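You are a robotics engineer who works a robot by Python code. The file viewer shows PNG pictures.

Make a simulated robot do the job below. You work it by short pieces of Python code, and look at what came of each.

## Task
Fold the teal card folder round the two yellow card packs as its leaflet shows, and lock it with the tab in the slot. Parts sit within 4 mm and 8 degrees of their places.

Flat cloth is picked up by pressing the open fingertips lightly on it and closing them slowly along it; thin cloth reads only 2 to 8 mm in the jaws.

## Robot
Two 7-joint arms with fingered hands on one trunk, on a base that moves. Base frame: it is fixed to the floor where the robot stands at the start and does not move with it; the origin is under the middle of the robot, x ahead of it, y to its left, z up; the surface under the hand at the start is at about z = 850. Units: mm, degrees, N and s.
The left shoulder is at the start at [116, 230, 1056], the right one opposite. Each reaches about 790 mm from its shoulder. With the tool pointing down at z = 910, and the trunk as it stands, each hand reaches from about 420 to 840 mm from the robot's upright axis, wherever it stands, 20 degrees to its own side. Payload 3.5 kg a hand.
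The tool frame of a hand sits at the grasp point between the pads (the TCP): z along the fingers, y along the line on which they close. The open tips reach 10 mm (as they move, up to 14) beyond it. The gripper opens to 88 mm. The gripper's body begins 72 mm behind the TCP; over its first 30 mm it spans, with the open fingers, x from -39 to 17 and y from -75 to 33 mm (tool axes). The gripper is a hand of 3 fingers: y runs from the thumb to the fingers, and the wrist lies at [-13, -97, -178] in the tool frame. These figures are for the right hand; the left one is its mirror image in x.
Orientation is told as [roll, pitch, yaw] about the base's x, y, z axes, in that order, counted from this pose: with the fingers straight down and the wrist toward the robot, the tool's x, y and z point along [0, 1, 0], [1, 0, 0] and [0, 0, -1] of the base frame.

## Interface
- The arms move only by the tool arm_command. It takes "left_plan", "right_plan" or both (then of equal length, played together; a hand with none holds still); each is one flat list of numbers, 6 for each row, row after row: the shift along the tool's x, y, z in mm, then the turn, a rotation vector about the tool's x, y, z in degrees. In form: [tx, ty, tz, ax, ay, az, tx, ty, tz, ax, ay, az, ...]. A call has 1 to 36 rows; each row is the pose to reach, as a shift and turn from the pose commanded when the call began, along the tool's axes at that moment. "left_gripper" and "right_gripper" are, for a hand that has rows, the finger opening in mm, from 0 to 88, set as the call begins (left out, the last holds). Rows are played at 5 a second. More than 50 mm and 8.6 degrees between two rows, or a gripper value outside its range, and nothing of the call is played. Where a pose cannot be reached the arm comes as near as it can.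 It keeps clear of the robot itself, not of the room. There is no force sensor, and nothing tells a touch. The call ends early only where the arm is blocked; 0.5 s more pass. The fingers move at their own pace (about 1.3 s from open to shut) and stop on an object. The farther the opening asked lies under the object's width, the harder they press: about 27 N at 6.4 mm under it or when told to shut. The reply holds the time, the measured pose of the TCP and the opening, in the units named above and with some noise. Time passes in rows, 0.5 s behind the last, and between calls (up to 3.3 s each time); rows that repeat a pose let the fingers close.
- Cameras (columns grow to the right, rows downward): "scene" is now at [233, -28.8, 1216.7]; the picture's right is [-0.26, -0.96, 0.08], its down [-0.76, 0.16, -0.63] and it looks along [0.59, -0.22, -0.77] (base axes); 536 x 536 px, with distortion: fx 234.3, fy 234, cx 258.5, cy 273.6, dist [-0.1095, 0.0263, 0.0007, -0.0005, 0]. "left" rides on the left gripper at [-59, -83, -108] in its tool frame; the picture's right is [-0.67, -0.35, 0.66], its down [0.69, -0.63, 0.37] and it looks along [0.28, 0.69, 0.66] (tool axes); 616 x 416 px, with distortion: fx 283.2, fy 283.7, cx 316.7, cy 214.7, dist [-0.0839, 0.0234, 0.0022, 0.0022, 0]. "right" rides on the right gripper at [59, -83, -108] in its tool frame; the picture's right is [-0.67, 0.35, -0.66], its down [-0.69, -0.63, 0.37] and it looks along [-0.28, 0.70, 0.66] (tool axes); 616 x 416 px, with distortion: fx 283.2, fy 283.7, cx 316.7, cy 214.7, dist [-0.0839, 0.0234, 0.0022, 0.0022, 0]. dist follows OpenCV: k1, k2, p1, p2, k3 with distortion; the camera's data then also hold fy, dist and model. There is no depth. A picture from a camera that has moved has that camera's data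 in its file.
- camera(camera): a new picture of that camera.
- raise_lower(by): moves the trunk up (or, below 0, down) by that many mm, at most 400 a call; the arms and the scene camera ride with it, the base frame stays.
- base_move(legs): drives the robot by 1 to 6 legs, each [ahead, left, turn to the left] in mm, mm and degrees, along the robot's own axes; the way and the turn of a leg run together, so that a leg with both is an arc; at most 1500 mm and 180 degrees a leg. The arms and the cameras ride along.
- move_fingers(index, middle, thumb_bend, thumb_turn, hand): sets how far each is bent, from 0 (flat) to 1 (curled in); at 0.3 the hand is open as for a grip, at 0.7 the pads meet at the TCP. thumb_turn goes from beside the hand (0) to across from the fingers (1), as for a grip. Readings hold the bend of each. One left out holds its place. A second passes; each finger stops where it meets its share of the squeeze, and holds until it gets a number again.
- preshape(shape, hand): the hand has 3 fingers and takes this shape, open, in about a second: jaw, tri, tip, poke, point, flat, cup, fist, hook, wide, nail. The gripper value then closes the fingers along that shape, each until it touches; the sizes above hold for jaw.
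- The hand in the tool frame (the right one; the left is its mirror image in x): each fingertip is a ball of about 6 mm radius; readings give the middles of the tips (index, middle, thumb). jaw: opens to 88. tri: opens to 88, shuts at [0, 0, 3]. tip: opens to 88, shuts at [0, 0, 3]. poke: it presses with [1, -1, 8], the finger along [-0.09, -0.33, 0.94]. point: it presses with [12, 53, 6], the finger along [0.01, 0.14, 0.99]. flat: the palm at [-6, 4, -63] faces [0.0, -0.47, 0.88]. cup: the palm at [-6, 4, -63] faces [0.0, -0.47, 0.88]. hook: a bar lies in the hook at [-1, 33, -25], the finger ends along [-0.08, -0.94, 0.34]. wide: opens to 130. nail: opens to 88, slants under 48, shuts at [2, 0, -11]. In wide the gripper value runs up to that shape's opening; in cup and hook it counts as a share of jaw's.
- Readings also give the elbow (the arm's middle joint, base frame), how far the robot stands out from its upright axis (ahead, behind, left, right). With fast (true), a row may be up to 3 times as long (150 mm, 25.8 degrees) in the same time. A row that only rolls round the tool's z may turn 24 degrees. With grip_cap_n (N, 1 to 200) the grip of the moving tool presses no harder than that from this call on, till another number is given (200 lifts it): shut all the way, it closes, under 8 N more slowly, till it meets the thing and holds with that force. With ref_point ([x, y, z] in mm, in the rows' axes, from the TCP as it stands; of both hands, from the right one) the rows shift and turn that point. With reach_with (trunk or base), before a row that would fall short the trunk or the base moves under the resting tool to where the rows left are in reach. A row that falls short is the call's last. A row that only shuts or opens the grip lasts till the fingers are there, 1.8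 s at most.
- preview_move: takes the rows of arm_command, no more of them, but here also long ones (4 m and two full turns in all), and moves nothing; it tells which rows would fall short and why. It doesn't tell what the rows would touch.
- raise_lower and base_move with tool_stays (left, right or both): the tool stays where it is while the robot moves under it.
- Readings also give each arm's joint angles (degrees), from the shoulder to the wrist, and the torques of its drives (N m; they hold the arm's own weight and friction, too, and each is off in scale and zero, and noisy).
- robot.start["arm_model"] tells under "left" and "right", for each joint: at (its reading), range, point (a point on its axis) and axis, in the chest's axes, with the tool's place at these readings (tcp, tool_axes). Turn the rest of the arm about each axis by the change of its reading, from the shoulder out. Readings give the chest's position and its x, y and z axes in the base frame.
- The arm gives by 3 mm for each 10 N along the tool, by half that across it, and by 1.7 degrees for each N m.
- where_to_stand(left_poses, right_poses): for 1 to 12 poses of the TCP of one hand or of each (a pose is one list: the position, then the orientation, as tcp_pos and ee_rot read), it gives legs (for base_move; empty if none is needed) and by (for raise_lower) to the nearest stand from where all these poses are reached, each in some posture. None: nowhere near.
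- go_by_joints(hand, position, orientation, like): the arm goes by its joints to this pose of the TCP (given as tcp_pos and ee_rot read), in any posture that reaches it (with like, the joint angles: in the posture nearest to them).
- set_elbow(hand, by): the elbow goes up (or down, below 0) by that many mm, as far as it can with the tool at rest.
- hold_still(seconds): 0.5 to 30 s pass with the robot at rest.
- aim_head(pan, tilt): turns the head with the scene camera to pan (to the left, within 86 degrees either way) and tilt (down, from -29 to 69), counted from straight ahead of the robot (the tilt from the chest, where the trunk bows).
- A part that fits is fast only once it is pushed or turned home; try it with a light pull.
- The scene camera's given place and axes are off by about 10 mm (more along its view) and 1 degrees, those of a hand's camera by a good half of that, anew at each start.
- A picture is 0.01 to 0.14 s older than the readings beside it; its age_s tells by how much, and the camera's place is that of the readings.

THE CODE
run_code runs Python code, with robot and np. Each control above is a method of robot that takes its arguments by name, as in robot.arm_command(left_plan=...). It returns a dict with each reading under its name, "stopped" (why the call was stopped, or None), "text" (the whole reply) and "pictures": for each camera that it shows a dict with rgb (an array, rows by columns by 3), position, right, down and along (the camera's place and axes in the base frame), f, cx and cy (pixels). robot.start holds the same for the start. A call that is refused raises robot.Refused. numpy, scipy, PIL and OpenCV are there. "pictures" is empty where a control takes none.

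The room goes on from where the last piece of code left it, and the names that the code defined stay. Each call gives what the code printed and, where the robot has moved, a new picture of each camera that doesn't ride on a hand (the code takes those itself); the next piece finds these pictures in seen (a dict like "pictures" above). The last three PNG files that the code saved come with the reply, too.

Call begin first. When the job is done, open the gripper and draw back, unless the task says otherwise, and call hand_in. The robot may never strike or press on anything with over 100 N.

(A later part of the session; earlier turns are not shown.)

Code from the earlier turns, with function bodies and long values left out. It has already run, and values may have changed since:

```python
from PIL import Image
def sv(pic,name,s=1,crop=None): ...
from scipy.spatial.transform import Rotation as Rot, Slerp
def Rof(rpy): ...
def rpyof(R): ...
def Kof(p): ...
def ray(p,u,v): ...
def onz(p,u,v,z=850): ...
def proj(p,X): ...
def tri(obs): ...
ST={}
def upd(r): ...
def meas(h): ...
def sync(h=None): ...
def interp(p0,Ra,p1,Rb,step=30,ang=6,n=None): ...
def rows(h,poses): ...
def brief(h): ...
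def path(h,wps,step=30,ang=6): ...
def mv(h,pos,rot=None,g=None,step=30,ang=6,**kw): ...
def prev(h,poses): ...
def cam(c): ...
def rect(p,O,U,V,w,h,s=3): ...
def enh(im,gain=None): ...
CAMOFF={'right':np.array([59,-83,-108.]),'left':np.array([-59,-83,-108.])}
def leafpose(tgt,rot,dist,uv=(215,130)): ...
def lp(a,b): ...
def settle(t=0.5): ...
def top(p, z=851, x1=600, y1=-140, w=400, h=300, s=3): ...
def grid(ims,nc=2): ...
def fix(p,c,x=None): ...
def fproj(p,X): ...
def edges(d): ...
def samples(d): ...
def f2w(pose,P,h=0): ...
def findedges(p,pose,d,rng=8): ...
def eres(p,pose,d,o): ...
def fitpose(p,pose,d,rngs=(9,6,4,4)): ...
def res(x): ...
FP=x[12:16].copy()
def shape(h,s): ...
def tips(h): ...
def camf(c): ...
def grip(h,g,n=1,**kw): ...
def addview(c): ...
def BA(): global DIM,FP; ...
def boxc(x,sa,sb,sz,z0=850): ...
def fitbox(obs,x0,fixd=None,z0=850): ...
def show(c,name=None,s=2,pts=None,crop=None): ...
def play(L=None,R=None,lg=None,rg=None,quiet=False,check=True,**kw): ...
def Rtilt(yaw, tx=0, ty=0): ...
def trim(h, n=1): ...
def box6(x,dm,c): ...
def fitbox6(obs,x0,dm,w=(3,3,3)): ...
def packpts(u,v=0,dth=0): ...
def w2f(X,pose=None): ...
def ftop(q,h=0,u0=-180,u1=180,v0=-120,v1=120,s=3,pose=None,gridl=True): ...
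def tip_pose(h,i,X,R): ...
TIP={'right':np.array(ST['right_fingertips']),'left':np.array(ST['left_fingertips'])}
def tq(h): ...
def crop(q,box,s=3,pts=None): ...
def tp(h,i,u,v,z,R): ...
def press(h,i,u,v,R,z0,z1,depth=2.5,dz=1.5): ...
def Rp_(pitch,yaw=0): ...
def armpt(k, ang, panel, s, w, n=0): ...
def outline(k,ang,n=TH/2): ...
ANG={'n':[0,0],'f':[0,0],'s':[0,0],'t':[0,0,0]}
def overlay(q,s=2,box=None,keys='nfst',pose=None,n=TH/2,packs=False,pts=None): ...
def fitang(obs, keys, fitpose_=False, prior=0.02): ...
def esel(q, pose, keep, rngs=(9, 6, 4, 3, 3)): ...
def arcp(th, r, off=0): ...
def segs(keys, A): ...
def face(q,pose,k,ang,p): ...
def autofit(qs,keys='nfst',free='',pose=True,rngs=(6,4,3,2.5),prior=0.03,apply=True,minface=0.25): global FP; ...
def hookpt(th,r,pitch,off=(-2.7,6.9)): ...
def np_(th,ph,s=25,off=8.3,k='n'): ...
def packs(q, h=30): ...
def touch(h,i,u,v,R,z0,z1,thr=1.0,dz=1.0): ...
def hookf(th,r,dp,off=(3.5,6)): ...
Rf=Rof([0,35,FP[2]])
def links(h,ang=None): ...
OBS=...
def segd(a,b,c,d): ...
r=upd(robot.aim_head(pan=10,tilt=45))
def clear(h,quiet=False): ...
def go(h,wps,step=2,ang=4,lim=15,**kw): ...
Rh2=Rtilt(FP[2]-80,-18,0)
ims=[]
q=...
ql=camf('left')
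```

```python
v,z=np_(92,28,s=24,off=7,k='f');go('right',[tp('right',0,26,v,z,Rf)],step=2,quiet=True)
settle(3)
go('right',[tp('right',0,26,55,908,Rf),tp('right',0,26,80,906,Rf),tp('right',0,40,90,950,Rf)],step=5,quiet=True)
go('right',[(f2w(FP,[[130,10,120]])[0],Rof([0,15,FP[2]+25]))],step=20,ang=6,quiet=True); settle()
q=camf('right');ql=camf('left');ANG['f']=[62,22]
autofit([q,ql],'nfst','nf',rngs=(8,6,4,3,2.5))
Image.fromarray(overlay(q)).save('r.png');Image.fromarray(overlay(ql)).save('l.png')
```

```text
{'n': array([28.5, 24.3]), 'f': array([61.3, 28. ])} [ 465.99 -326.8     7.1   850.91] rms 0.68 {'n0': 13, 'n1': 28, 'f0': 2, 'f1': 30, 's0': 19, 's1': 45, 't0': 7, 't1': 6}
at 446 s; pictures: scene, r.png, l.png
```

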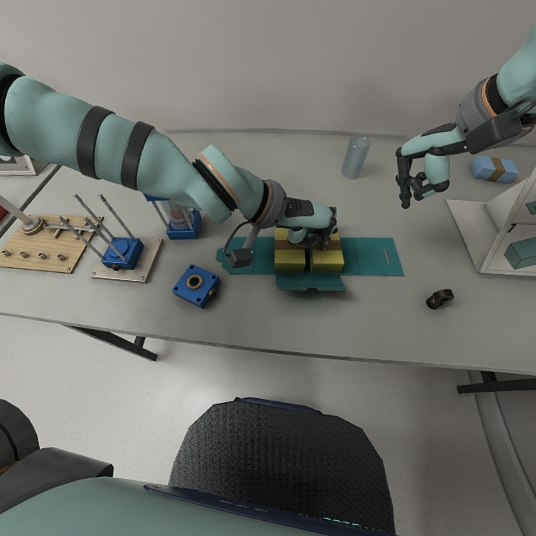

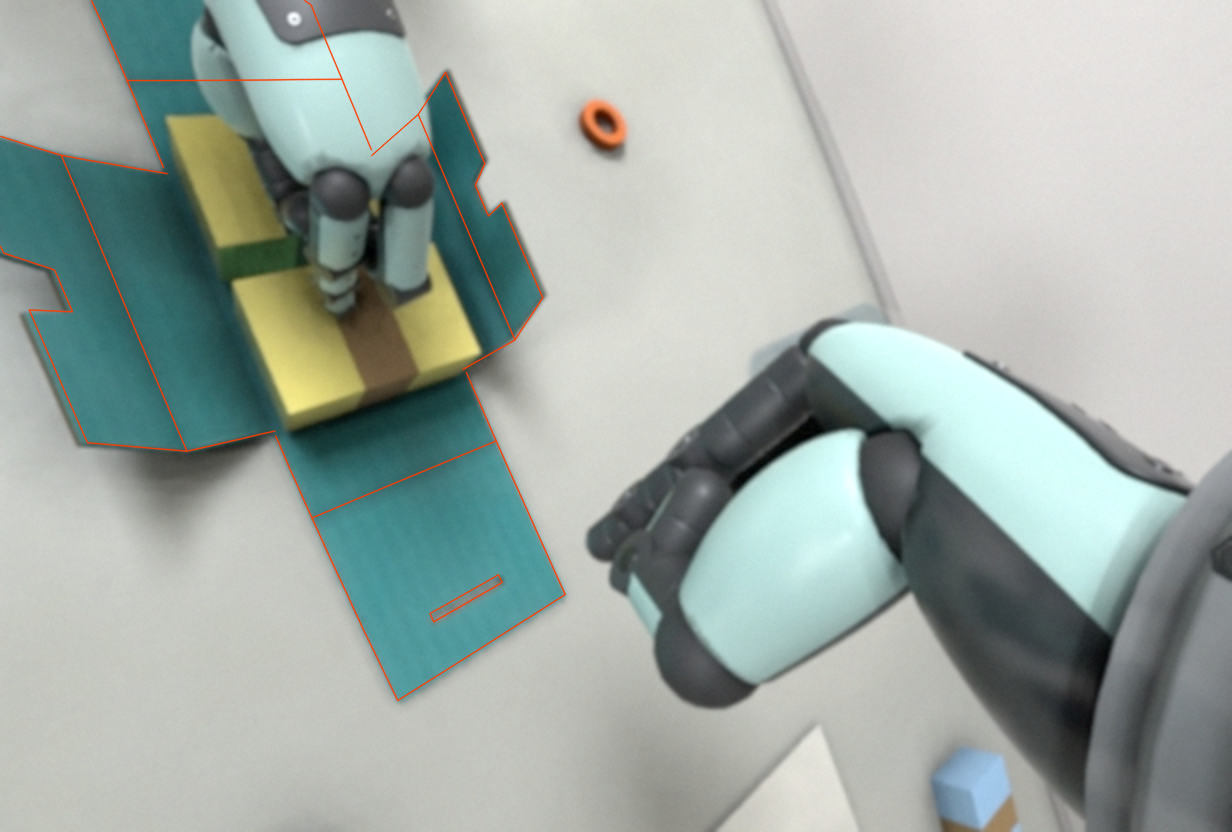

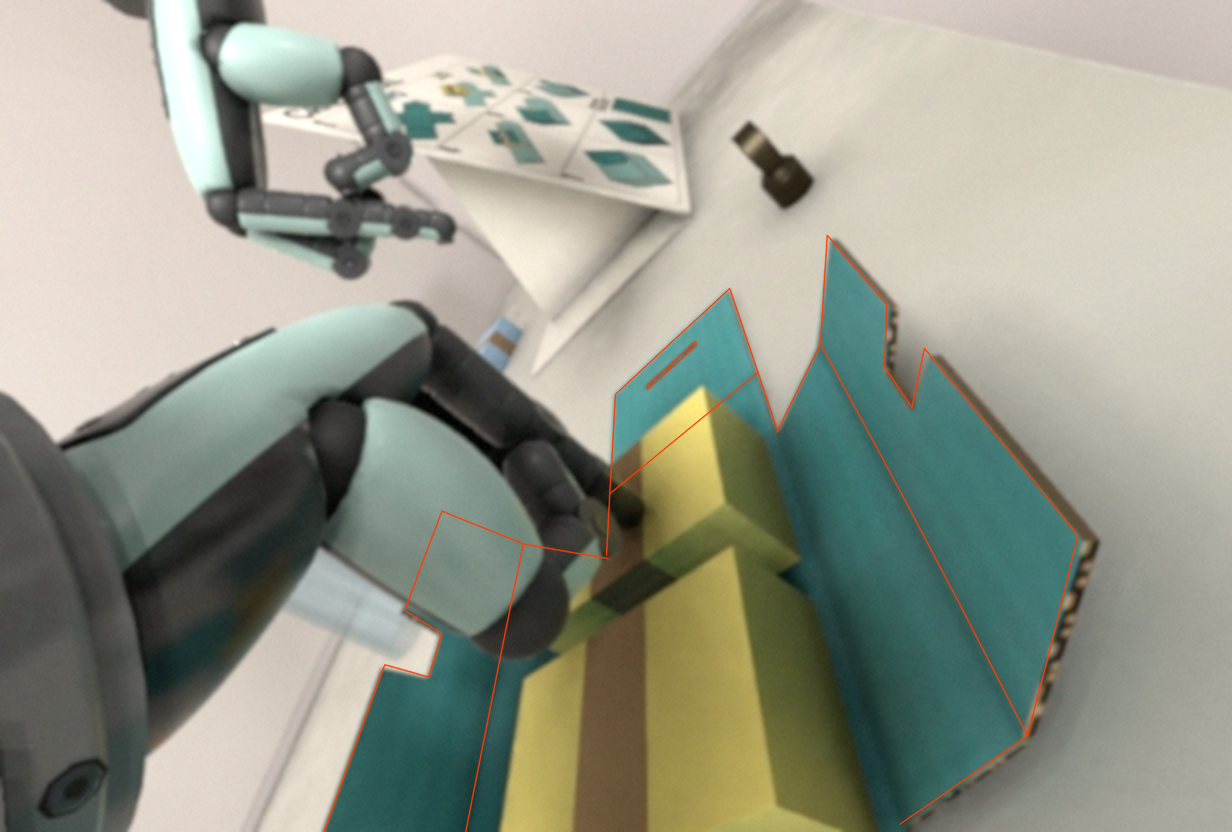

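```python
go('left',[tp('left',0,20,-8,897,Rh2),tp('left',0,-20,-2,897,Rh2)],step=5,quiet=True); clear('left')
go('left',[tp('left',0,-20,-2,882,Rh2)],step=2,quiet=True);print(w2f(tips('left')[0]),tq('left'))
shape('right','nail'); grip('right',44,5)
r=upd(robot.move_fingers(index=0.95,hand='right')); settle(1); print(ST['right_fingertips'],ST['right_bend'])
TIP['right']=np.array(ST['right_fingertips'])
Rn=Rof([0,-15,FP[2]+10])
go('right',[tp('right',2,90,-130,960,Rn),tp('right',2,25,-125,930,Rn),tp('right',2,25,-120,882,Rn)],step=15,ang=6); settle(); trim('right');clear('right')
ims=[]
for th,ph in [(29,24),(42,26),(56,26),(70,26),(82,26),(90,26)]:
    v,z=np_(th,ph,s=25)
    go('right',[tp('right',2,25,v,z,Rn)],step=3,quiet=True)
    t=tips('right')[2];print(round(v,1),round(z,1),w2f(t),ST['right_fingertips'][2],tq('right'),w2f(tips('left')[0]))
    ANG['n']=[th,ph]
    q=camf('left');ims.append(overlay(q,1.5,(230,60,616,416),keys='nts'))
Image.fromarray(grid(ims,3)).save('g.png')
Image.fromarray(overlay(camf('right'))).save('r.png')
```

```text
left elbow [ 333.   62. 1197.] clear [(44, 'fore', 'eye'), (45, 'wrist', 'eye'), (47, 'wrist', 'cyl')]
[[-19.9   -3.98  37.19]] [ 5.2  -0.37  1.41  0.86]
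right nail [[-0.3, 45.9, 3.9], [-7.6, -2.5, -39.9], [-0.2, -47.1, 2.4]] [0.32, 0.93, 0.35, 0.98] 79.2
right gap 44.4 [[1.3, 27.4, -11.3], [-8.2, -3.2, -38.7], [0.5, -29.6, -10.5]] [0.57, 0.93, 0.38, 1.0]
[[5.5, -2.6, -29.3], [-8.2, -3.2, -38.7], [0.5, -29.6, -10.5]] [0.86, 0.93, 0.38, 1.0]
right hand would fall short: row 6, 7, 8, 9, 10, 11, 12 (row 6: joint 4 at its end (1 is at the shoulder); short by 14.0 mm and 4.0 degrees; the last pose is in reach with the trunk moved by 100.0 mm; with reach_with the robot looks for a place from which the rows are in reach)
right fingertips at the last pose, as now bent (base frame): [[364.0, -372.0, 962.0], [366.0, -386.0, 971.0], [346.0, -383.0, 937.0]]
Traceback (most recent call last):
  File "code81", line 8, in <module>
    go('right',[tp('right',2,90,-130,960,Rn),tp('right',2,25,-125,930,Rn),tp('right',2,25,-120,882,Rn)],step=15,ang=6); settle(); trim('right');clear('right')
    ~~^^^^^^^^^^^^^^^^^^^^^^^^^^^^^^^^^^^^^^^^^^^^^^^^^^^^^^^^^^^^^^^^^^^^^^^^^^^^^^^^^^^^^^^^^^^^^^^^^^^^^^^^^^^^^^^^
  File "code78", line 14, in go
    play(L=P[i:i+12],**k) if h=='left' else play(R=P[i:i+12],**k)
                                            ~~~~^^^^^^^^^^^^^^^^^
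  File "code20", line 12, in play
    if 'every row is in reach' not in t: print(t); raise RuntimeError('preview short')
                                                   ^^^^^^^^^^^^^^^^^^^^^^^^^^^^^^^^^^^
RuntimeError: preview short
at 457 s; pictures: scene
```

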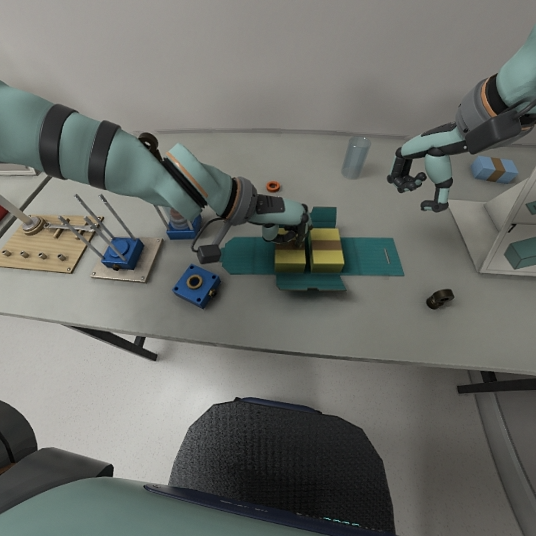

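```python
go('left',[tp('left',0,-20,-2,915,Rh2)],step=5,quiet=True)
r=upd(robot.base_move(legs=[[-70,0,0]],tool_stays='both')); print(r['stopped'],r['robot x, y, heading']); clear('left');clear('right')
r=upd(robot.raise_lower(by=60,tool_stays='both')); print(r['stopped'],r['chest position'],r['chest axes']); settle(1); print(brief('left'),brief('right')); sync(); clear('left');clear('right')
r=upd(robot.aim_head(pan=0,tilt=48))
q=camf('right');autofit([q],'nfst','nf')
P=path('right',[tp('right',2,90,-130,960,Rn),tp('right',2,25,-125,930,Rn),tp('right',2,25,-120,882,Rn),tp('right',2,25,-40,910,Rn)],20,6)
print(robot.preview_move(right_plan=rows('right',P))['text'])
```

```text
None [-75.6, -323.7, 0.0]
left elbow [ 269.    8. 1231.] clear [(49, 'wrist', 'eye'), (51, 'fore', 'eye'), (57, 'wrist', 'cyl')]
right elbow [ 294. -722. 1105.] clear [(151, 'wrist', 'leaf'), (155, 'hand', 'leaf'), (159, 'fore', 'leaf')]
None [-39.0, -324.5, 1106.1] [[0.9808, 0.0053, -0.1949], [-0.0053, 1.0, 0.0003], [0.1949, 0.0008, 0.9808]]
left: pos [ 461.1 -305.4  917.6] rot [  0.1 -18.  -72.9] err [-1.89 -0.25  0.47] ang 0.1 gap 0.0 right: pos [ 492.2 -456.9  972.3] rot [ 0.3 14.5 32.3] err [-0.31 -3.78  1.39] ang 0.6 gap 21.1
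left elbow [ 279.    4. 1242.] clear [(48, 'wrist', 'eye'), (50, 'fore', 'eye'), (56, 'wrist', 'cyl')]
right elbow [ 277. -716. 1139.] clear [(150, 'wrist', 'leaf'), (155, 'hand', 'leaf'), (165, 'fore', 'leaf')]
{'n': array([28.1, 23.3]), 'f': array([65.7, 21.8])} [ 465.29 -326.83    7.1   850.91] rms 0.25 {'n0': 7, 'n1': 14, 'f0': 3, 'f1': 25, 's0': 14, 's1': 46, 't0': 7, 't1': 6}
every row is in reach
right fingertips at the last pose, as now bent (base frame): [[438.0, -350.0, 945.0], [448.0, -359.0, 944.0], [429.0, -357.0, 911.0]]
at 465 s; pictures: scene
```

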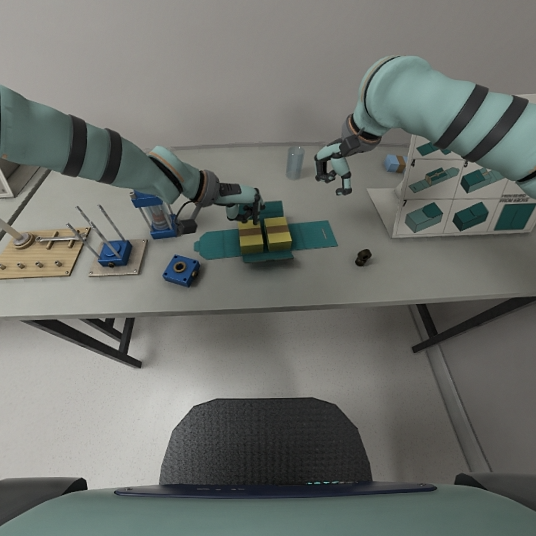

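```python
go('left',[tp('left',0,-20,-2,897,Rh2)],step=5,quiet=True); settle(); trim('left')
go('left',[tp('left',0,-20,-2,882,Rh2)],step=2,quiet=True);print(w2f(tips('left')[0]),tq('left'))
go('right',[tp('right',2,90,-130,960,Rn),tp('right',2,25,-125,930,Rn),tp('right',2,25,-120,882,Rn)],step=15,ang=6); settle(); trim('right');clear('right')
ims=[]
for th,ph in [(29,24),(42,26),(56,26),(70,26),(82,26),(90,26)]:
    v,z=np_(th,ph,s=25)
    go('right',[tp('right',2,25,v,z,Rn)],step=3,quiet=True)
    t=tips('right')[2];print(round(v,1),round(z,1),w2f(t),ST['right_fingertips'][2],tq('right'),w2f(tips('left')[0]))
    ANG['n']=[th,ph]
    q=camf('left');ims.append(overlay(q,1.5,(230,60,616,416),keys='nts'))
Image.fromarray(grid(ims,3)).save('g.png')
Image.fromarray(overlay(camf('right'))).save('r.png')
```

```text
trim left: pos [ 462.  -305.3  900.6] rot [  0.  -18.  -72.9] err [-0.29 -0.13  1.47] ang 0.1 gap 0.0
[[-20.89  -1.53  35.46]] [ 6.11  1.5   1.09 -0.02]
right: pos [ 377.  -357.5  878.5] rot [ -0.2 -14.6  17. ] err [-2.37  0.23 -1.02] ang 0.5 gap 21.1
trim right: pos [ 382.4 -357.7  880.7] rot [  0.2 -15.3  17. ] err [3.03 0.03 1.18] ang 0.4 gap 21.1
right elbow [ 277. -696. 1042.] clear [(182, 'fore0', 'leaf'), (194, 'fore', 'leaf'), (195, 'fore0', 'leaf2')]
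-92.3 881.0 [[ 25.39 -89.6   31.21]] [0.5, -29.6, -10.5] [12.04  3.62  5.85  0.89] [[-20.02  -0.88  34.92]]
-83.4 892.2 [[ 27.43 -81.49  41.71]] [0.5, -29.6, -10.5] [12.42  4.48  6.09  0.78] [[-20.23  -0.96  34.92]]
-71.9 901.0 [[ 25.   -69.3   51.71]] [0.5, -29.6, -10.5] [12.29  3.68  6.08  0.39] [[-19.98  -1.81  35.84]]
-58.7 906.8 [[ 25.09 -56.32  56.61]] [0.5, -29.6, -10.5] [12.69  4.    6.21  0.65] [[-19.85  -0.94  34.56]]
-46.5 909.1 [[ 25.22 -44.55  58.81]] [0.5, -29.6, -10.5] [12.39  3.73  5.96  0.17] [[-19.01  -1.67  35.56]]
-38.3 909.2 [[ 26.19 -36.    59.16]] [0.5, -29.6, -10.5] [13.37  3.67  6.4   0.22] [[-19.01  -1.67  35.56]]
at 485 s; pictures: scene, g.png, r.png
```

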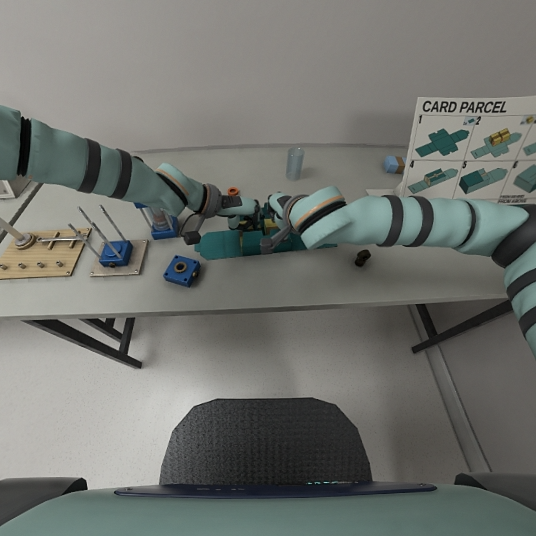

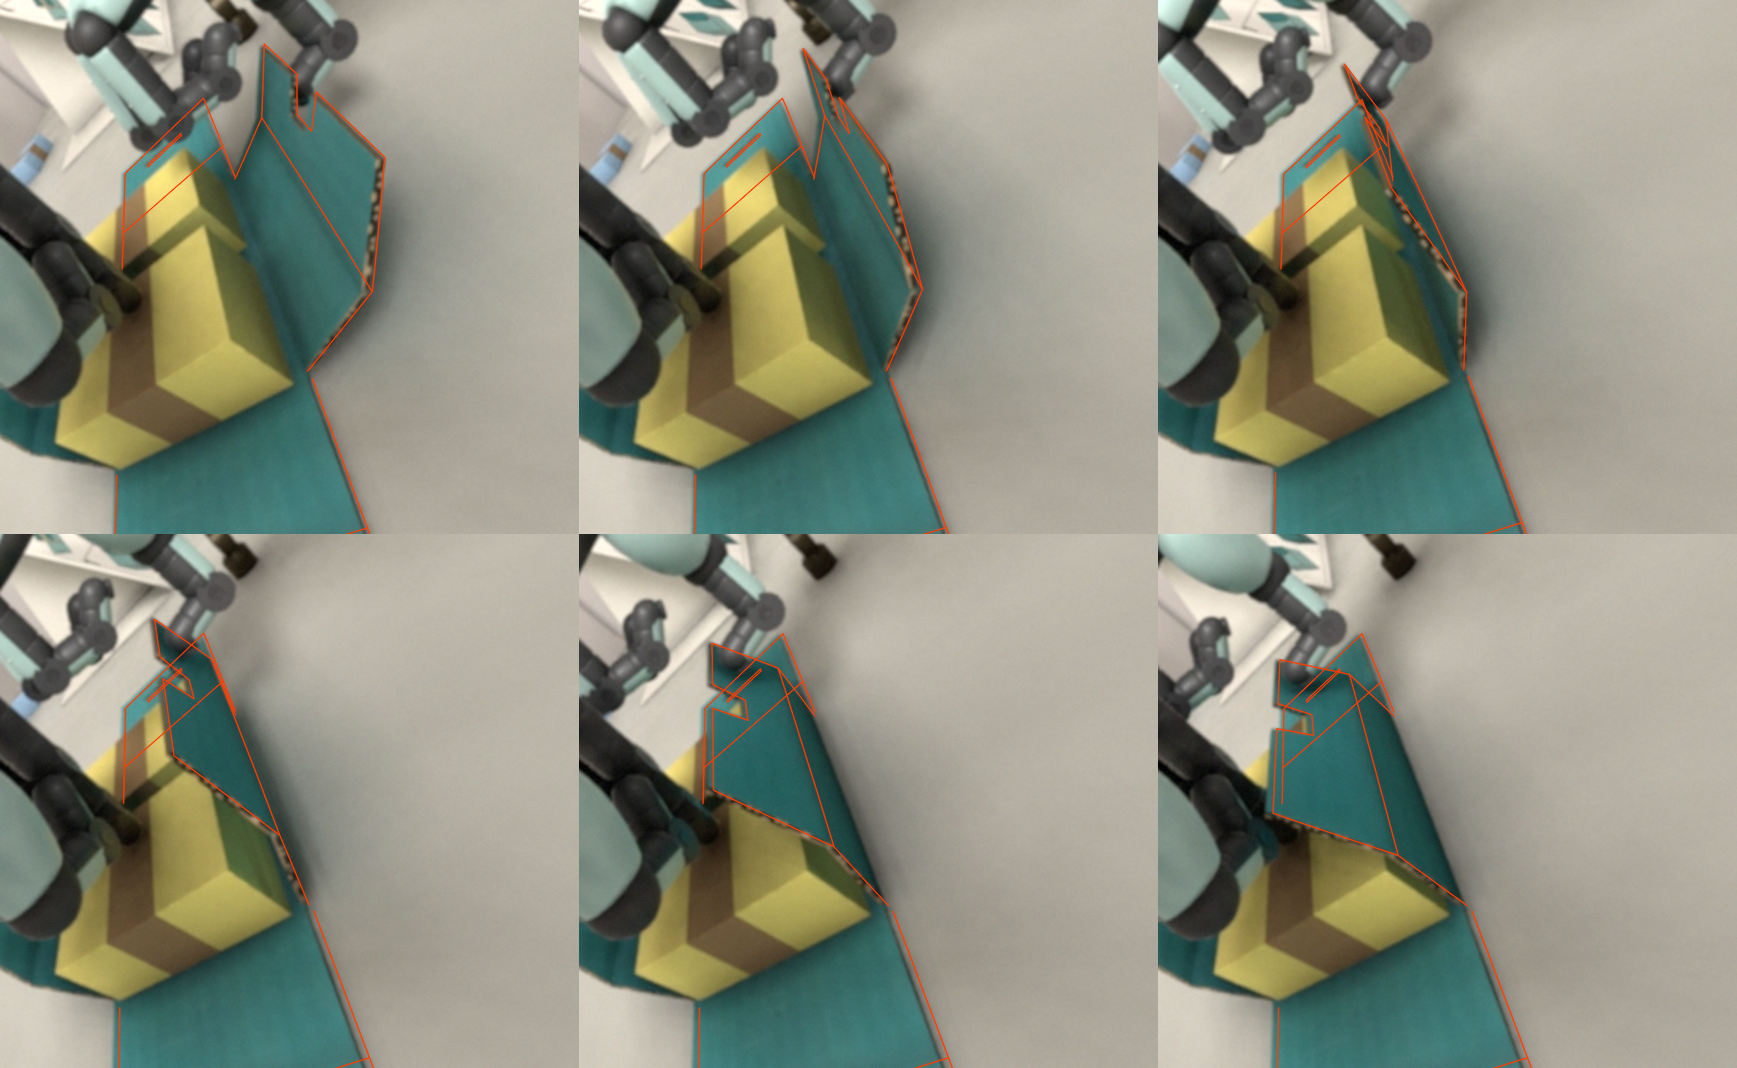

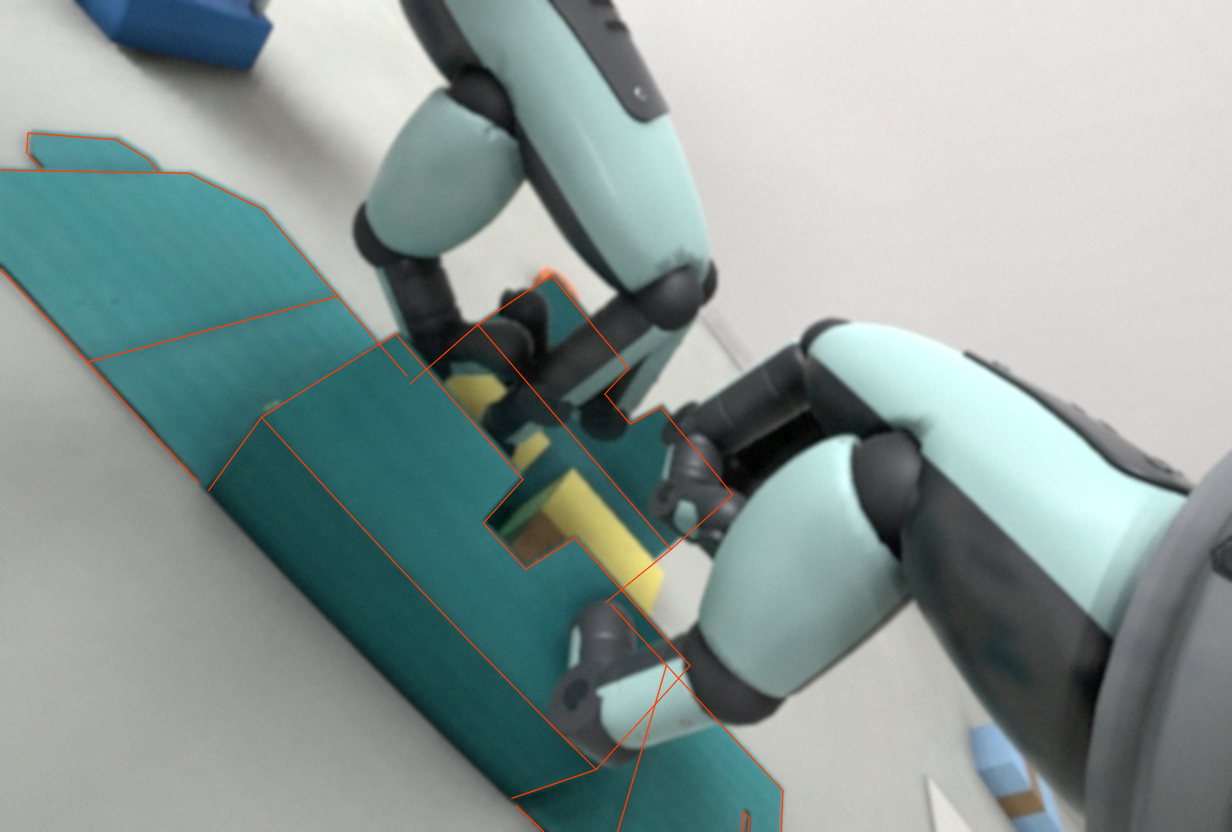

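```python
settle(2)
go('right',[tp('right',2,25,-60,910,Rn),tp('right',2,25,-85,910,Rn),tp('right',2,40,-90,950,Rn)],step=5,quiet=True)
def axes():
    th=np.radians(FP[2]);return np.array([np.sin(th),-np.cos(th),0]),np.array([np.cos(th),np.sin(th),0])
def Rend(yawrel,a,side):
    # hand yawed, then turned with an end flap by a degrees (outer end up)
    U,V=axes();return Rot.from_rotvec(-side*V*np.radians(a)).as_matrix()@Rof([0,0,FP[2]+yawrel])
U,V=axes(); print(Rot.from_rotvec(-V*0.3).as_matrix()@U)
Rs=Rend(80,0,1)
go('right',[tp('right',2,150,-60,950,Rof([0,0,50])),tp('right',2,186,0,900,Rs)],step=15,ang=6); settle(); trim('right');clear('right')
q=camf('right');ql=camf('left');ANG['n']=[64,22]
autofit([q,ql],'nfst','nf')
Image.fromarray(overlay(q)).save('r.png');Image.fromarray(overlay(ql)).save('l.png')
```

```text
[ 0.12 -0.95  0.3 ]
right: pos [ 492.6 -482.   892. ] rot [-0.3 -0.2 87.3] err [ 2.34 -0.13  2.5 ] ang 0.4 gap 20.9
trim right: pos [ 490.9 -482.7  889. ] rot [ 0.2  0.2 87.2] err [ 0.64 -0.83 -0.5 ] ang 0.3 gap 20.9
right elbow [ 256. -738. 1075.] clear [(51, 'wrist', 'leaf'), (53, 'fore', 'leaf'), (69, 'hand', 'leaf')]
{'n': array([64., 22.]), 'f': array([62.2, 25. ])} [ 467.15 -327.84    6.84  850.91] rms 0.48 {'f1': 17, 's1': 39, 's0': 7, 't0': 15, 't1': 8, 'f0': 3}
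at 497 s; pictures: scene, r.png, l.png
```

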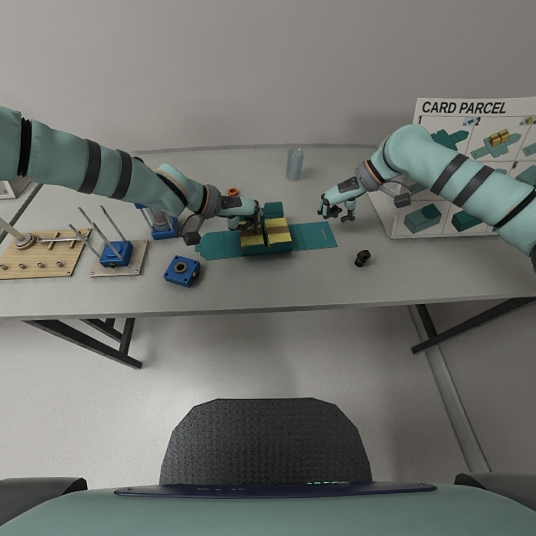

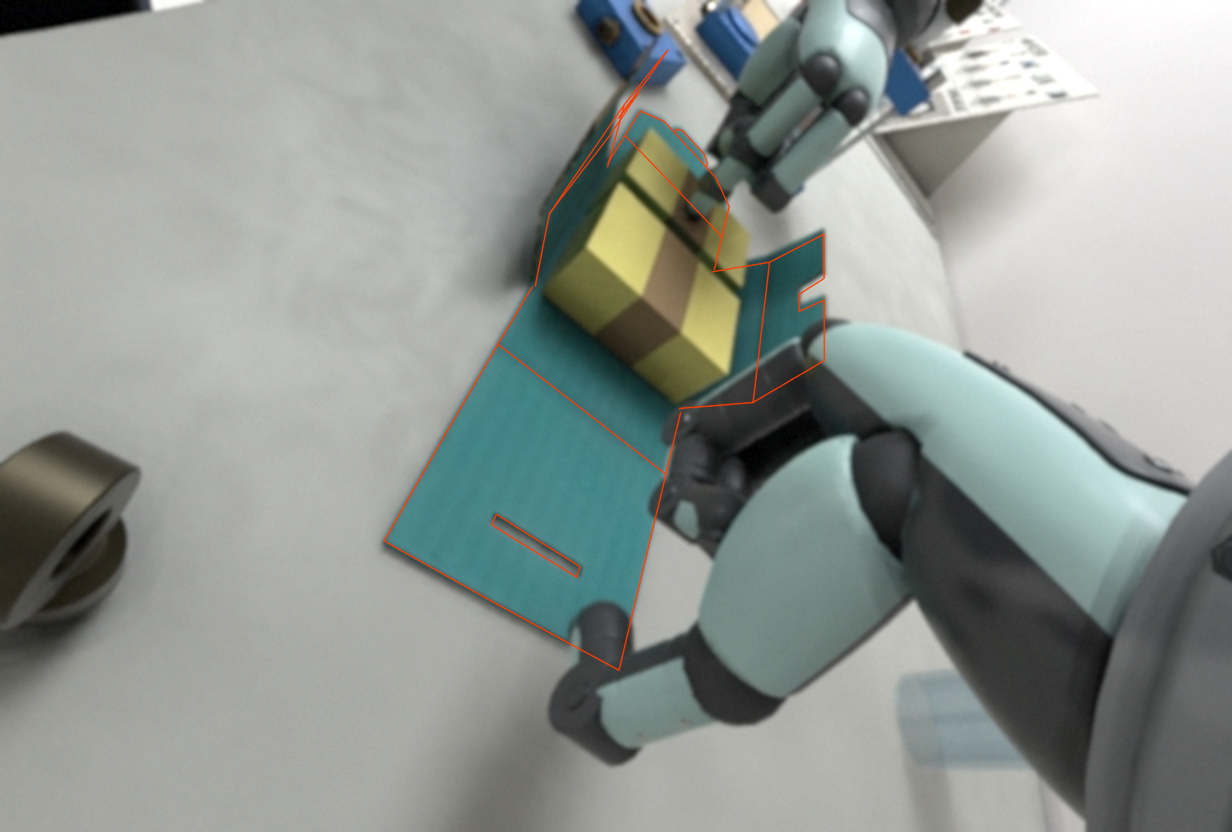

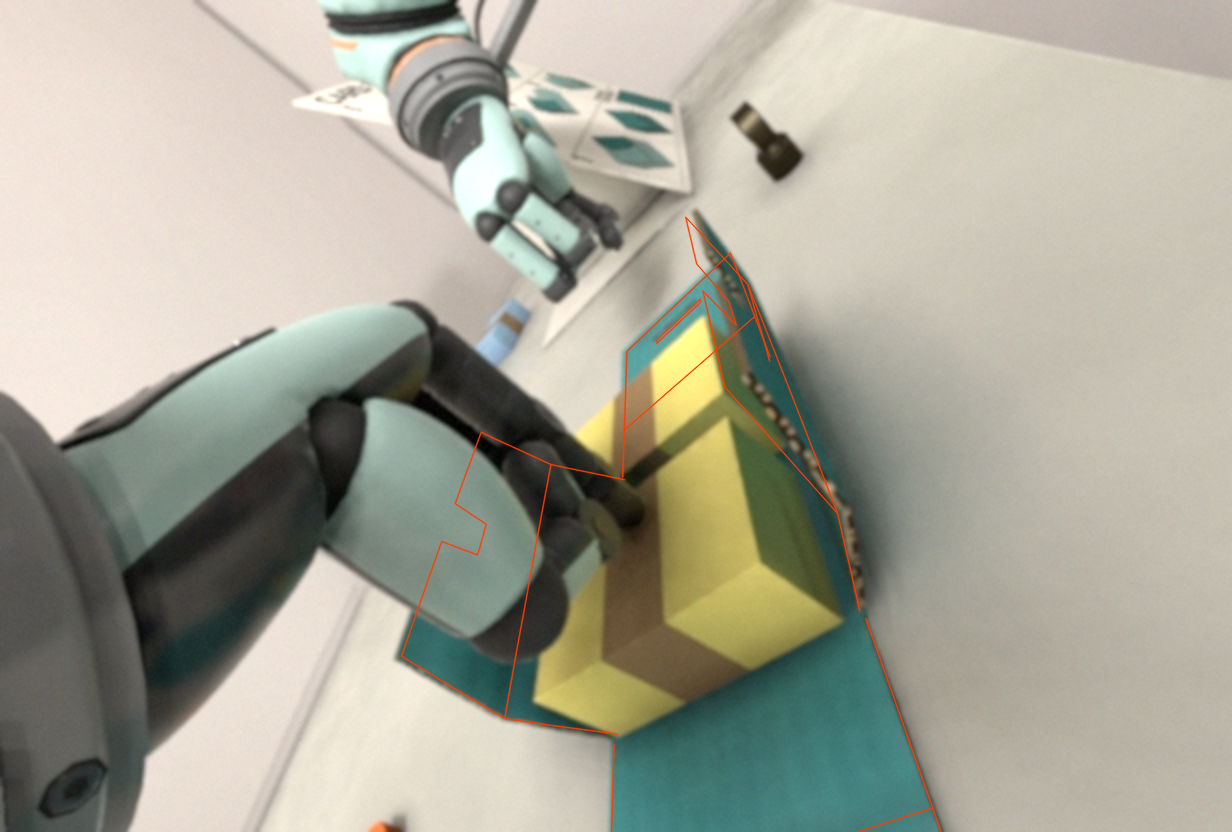

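```python
ANG['n']=[59,22]
go('right',[tp('right',2,183,0,864,Rs)],step=6,quiet=True)
zr=touch('right',2,183,0,Rs,860,850,thr=0.7)
ims=[]
for u,z in [(176,zr),(171,zr),(170.7,zr+4),(170.3,zr+9)]:
    go('right',[tp('right',2,u,0,z,Rs)],step=1.5,quiet=True)
    t=tips('right')[2];print(u,z,w2f(t),ST['right_fingertips'][2],tq('right'),w2f(tips('left')[0]))
    q=camf('right');ims.append(overlay(q,2,(120,80,420,380),keys='s'))
Image.fromarray(grid(ims,2)).save('g.png')
```

```text
860.0 [183.43  -0.52   8.84] [0.5, -29.6, -10.5] [14.21  6.36  6.18  0.18] 0.0
859.0 [182.58  -0.92   8.04] [0.5, -29.6, -10.5] [13.67  5.87  5.98  0.88] 0.37
858.0 [183.46   0.59   6.24] [0.5, -29.6, -10.5] [14.45  6.43  6.14  0.67] -0.1
857.0 [183.04   0.45   5.74] [0.5, -29.6, -10.5] [13.71  5.83  6.    0.77] 0.34
856.0 [182.95   0.76   5.29] [0.5, -29.6, -10.5] [13.72  6.14  5.37  0.59] 0.65
855.0 [180.67   0.31   6.54] [0.3, -29.1, -12.1] [12.52  5.31  4.38 -0.11] 1.75
176 855.0 [[176.54  -0.38   7.59]] [0.3, -29.1, -12.1] [11.92  4.66  4.47  0.99] [[-30.99  -5.89  38.33]]
171 855.0 [[174.1    0.75   7.1 ]] [-0.4, -30.0, -11.0] [12.66  1.69  4.54  1.73] [[-30.08  -8.68  36.59]]
170.7 859.0 [[173.91  -1.64   7.9 ]] [0.4, -30.9, -11.0] [14.83  4.31  6.5   1.88] [[-30.99  -8.38  35.73]]
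170.3 864.0 [[172.95   0.2   10.19]] [-0.2, -29.6, -10.2] [15.09  3.54  6.38  1.54] [[-29.61  -8.5   35.16]]
at 508 s; pictures: scene, g.png
```

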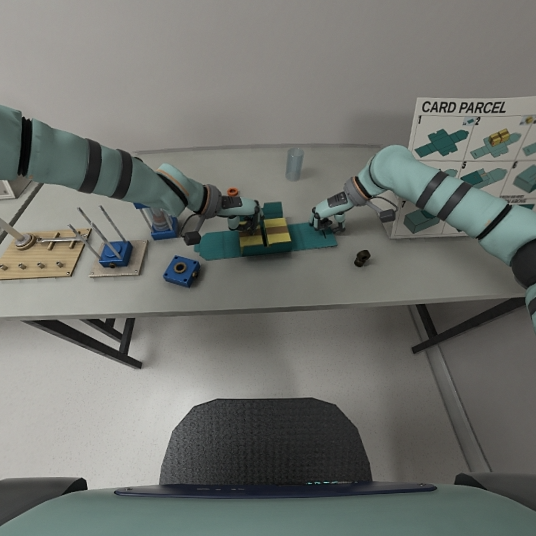

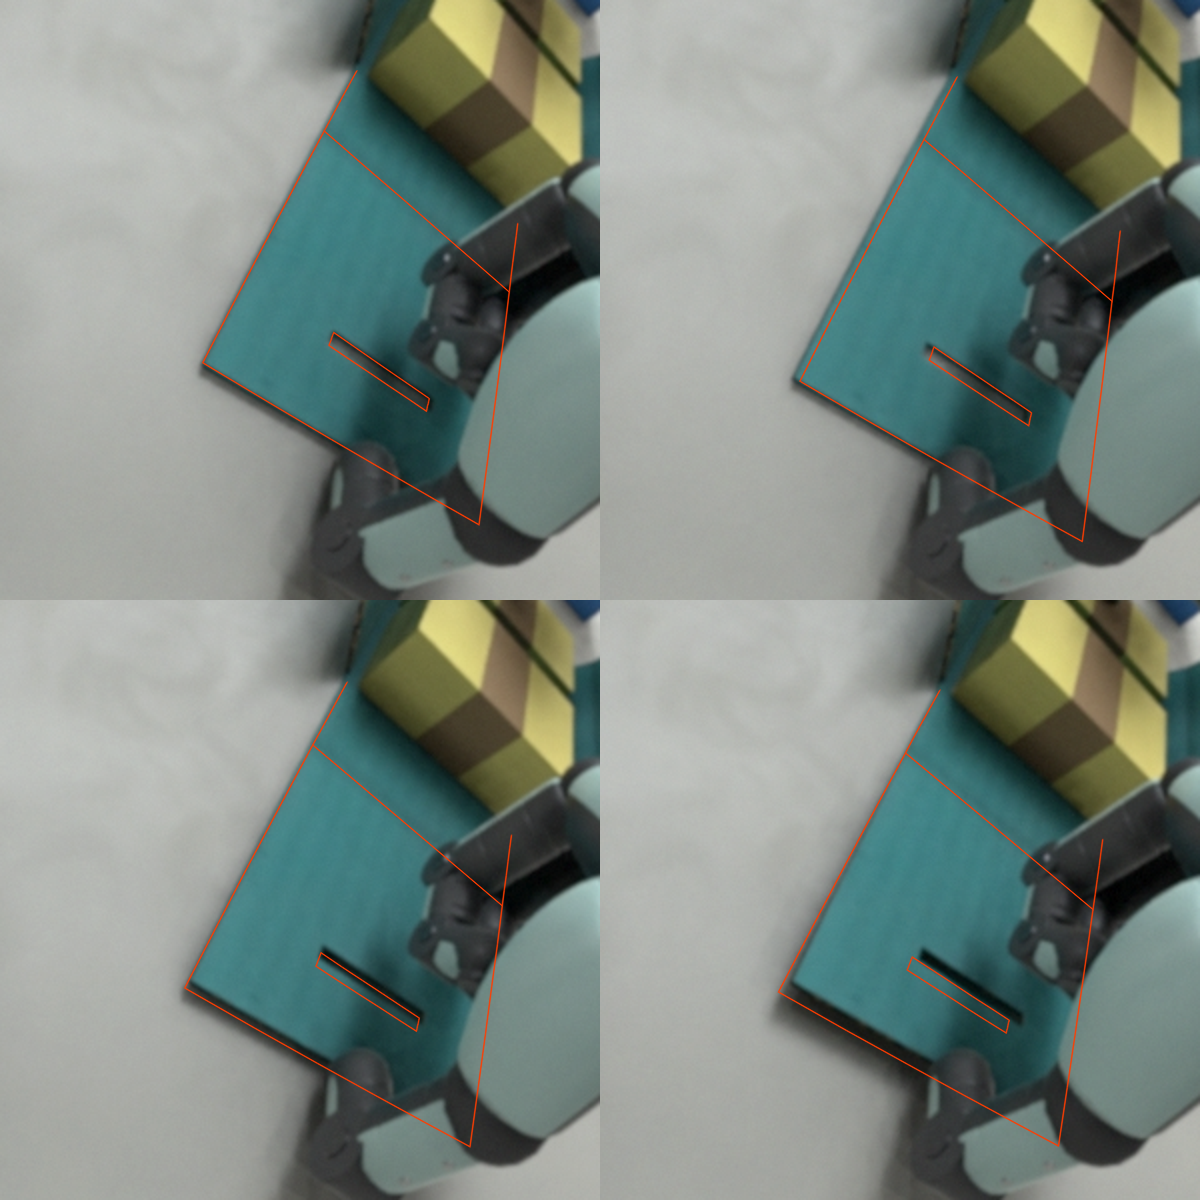

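```python
print(ST['left_fingertips'],ST['left_bend'],brief('left'),tq('left'))
ql=camf('left');Image.fromarray(overlay(ql,pts=list(tips('left'))+packpts(-31.6)+packpts(30.5))).save('l.png')
```

```text
[[-4.4, -8.4, -0.7], [8.0, -2.3, -38.7], [-5.6, -2.9, -33.7]] [0.75, 0.93, 1.0, 1.0] left: pos [ 461.8 -306.   888. ] rot [ -0.1 -18.  -72.9] err [-0.49 -0.83  3.87] ang 0.2 gap 0.0 [ 7.27  1.8   2.27 -0.76]
at 508 s; pictures: l.png
```

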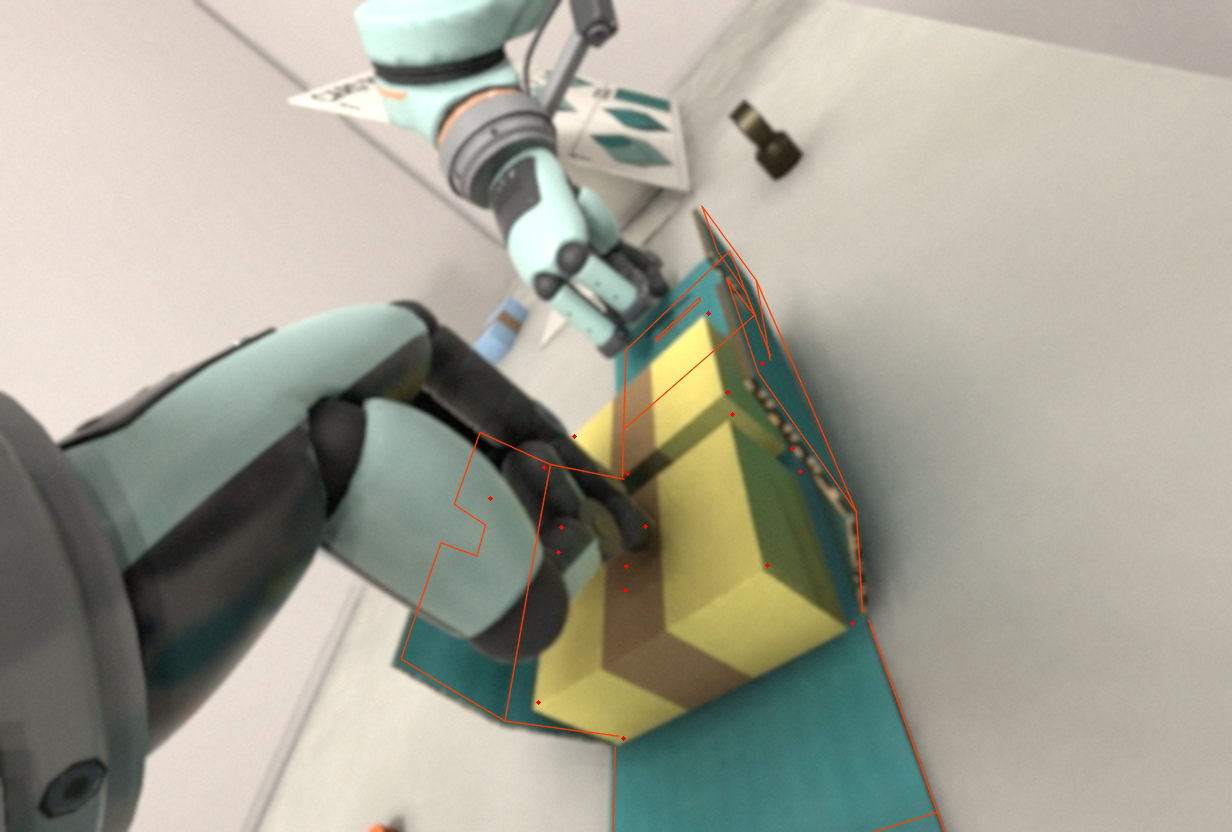

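```python
def hookend(a,r,rot,side,c0,off=(2.7,6.9)):
    t=np.radians(a);b=np.radians(rot)
    ou=off[0]*np.cos(b)-off[1]*np.sin(b);oz=off[0]*np.sin(b)+off[1]*np.cos(b)
    return side*(c0+r*np.cos(t)+ou),FP[3]-0.9+r*np.sin(t)+oz
ims=[]
for a,r,rot in [(10,75.8,3),(18,76.3,8),(26,77,13),(34,77.5,18),(41,78,23),(47,78,27)]:
    u,z=hookend(a,r,rot,1,92.2)
    go('right',[tp('right',2,u,0,z,Rend(80,rot,1))],step=2.5,ang=2,quiet=True)
    t=tips('right')[2];print(round(u,1),round(z,1),w2f(t),ST['right_fingertips'][2],tq('right'),w2f(tips('left')[0]))
    ANG['s']=[0,a]
    q=camf('right');ims.append(overlay(q,1.5,(80,60,440,380),keys='s'))
Image.fromarray(grid(ims,3)).save('g.png')
ql=camf('left');Image.fromarray(overlay(ql)).save('l.png')
```

```text
169.2 870.2 [[171.49  -1.04  20.14]] [-0.2, -30.9, -11.6] [15.27  2.32  6.36  2.08] [[-30.47  -8.39  36.12]]
166.5 880.8 [[168.77   0.46  29.23]] [-0.2, -30.9, -11.6] [15.2   2.58  6.4   1.28] [[-30.86  -8.34  36.22]]
162.5 891.1 [[165.48  -0.19  38.91]] [-1.5, -31.3, -10.4] [14.79  1.78  6.08  1.75] [[-30.31  -7.26  37.18]]
156.9 900.7 [[159.92  -2.1   49.33]] [0.1, -31.2, -11.1] [14.89  2.65  6.22  0.53] [[-29.49  -7.15  37.58]]
150.9 908.6 [[151.08   0.31  56.58]] [-0.3, -29.6, -11.1] [15.19  2.96  6.06  0.04] [[-29.81  -7.21  37.57]]
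144.7 914.4 [[144.59   0.47  63.82]] [-0.3, -29.6, -11.1] [15.04  2.71  6.16  0.11] [[-29.81  -7.21  37.77]]
at 514 s; pictures: scene, g.png, l.png
```

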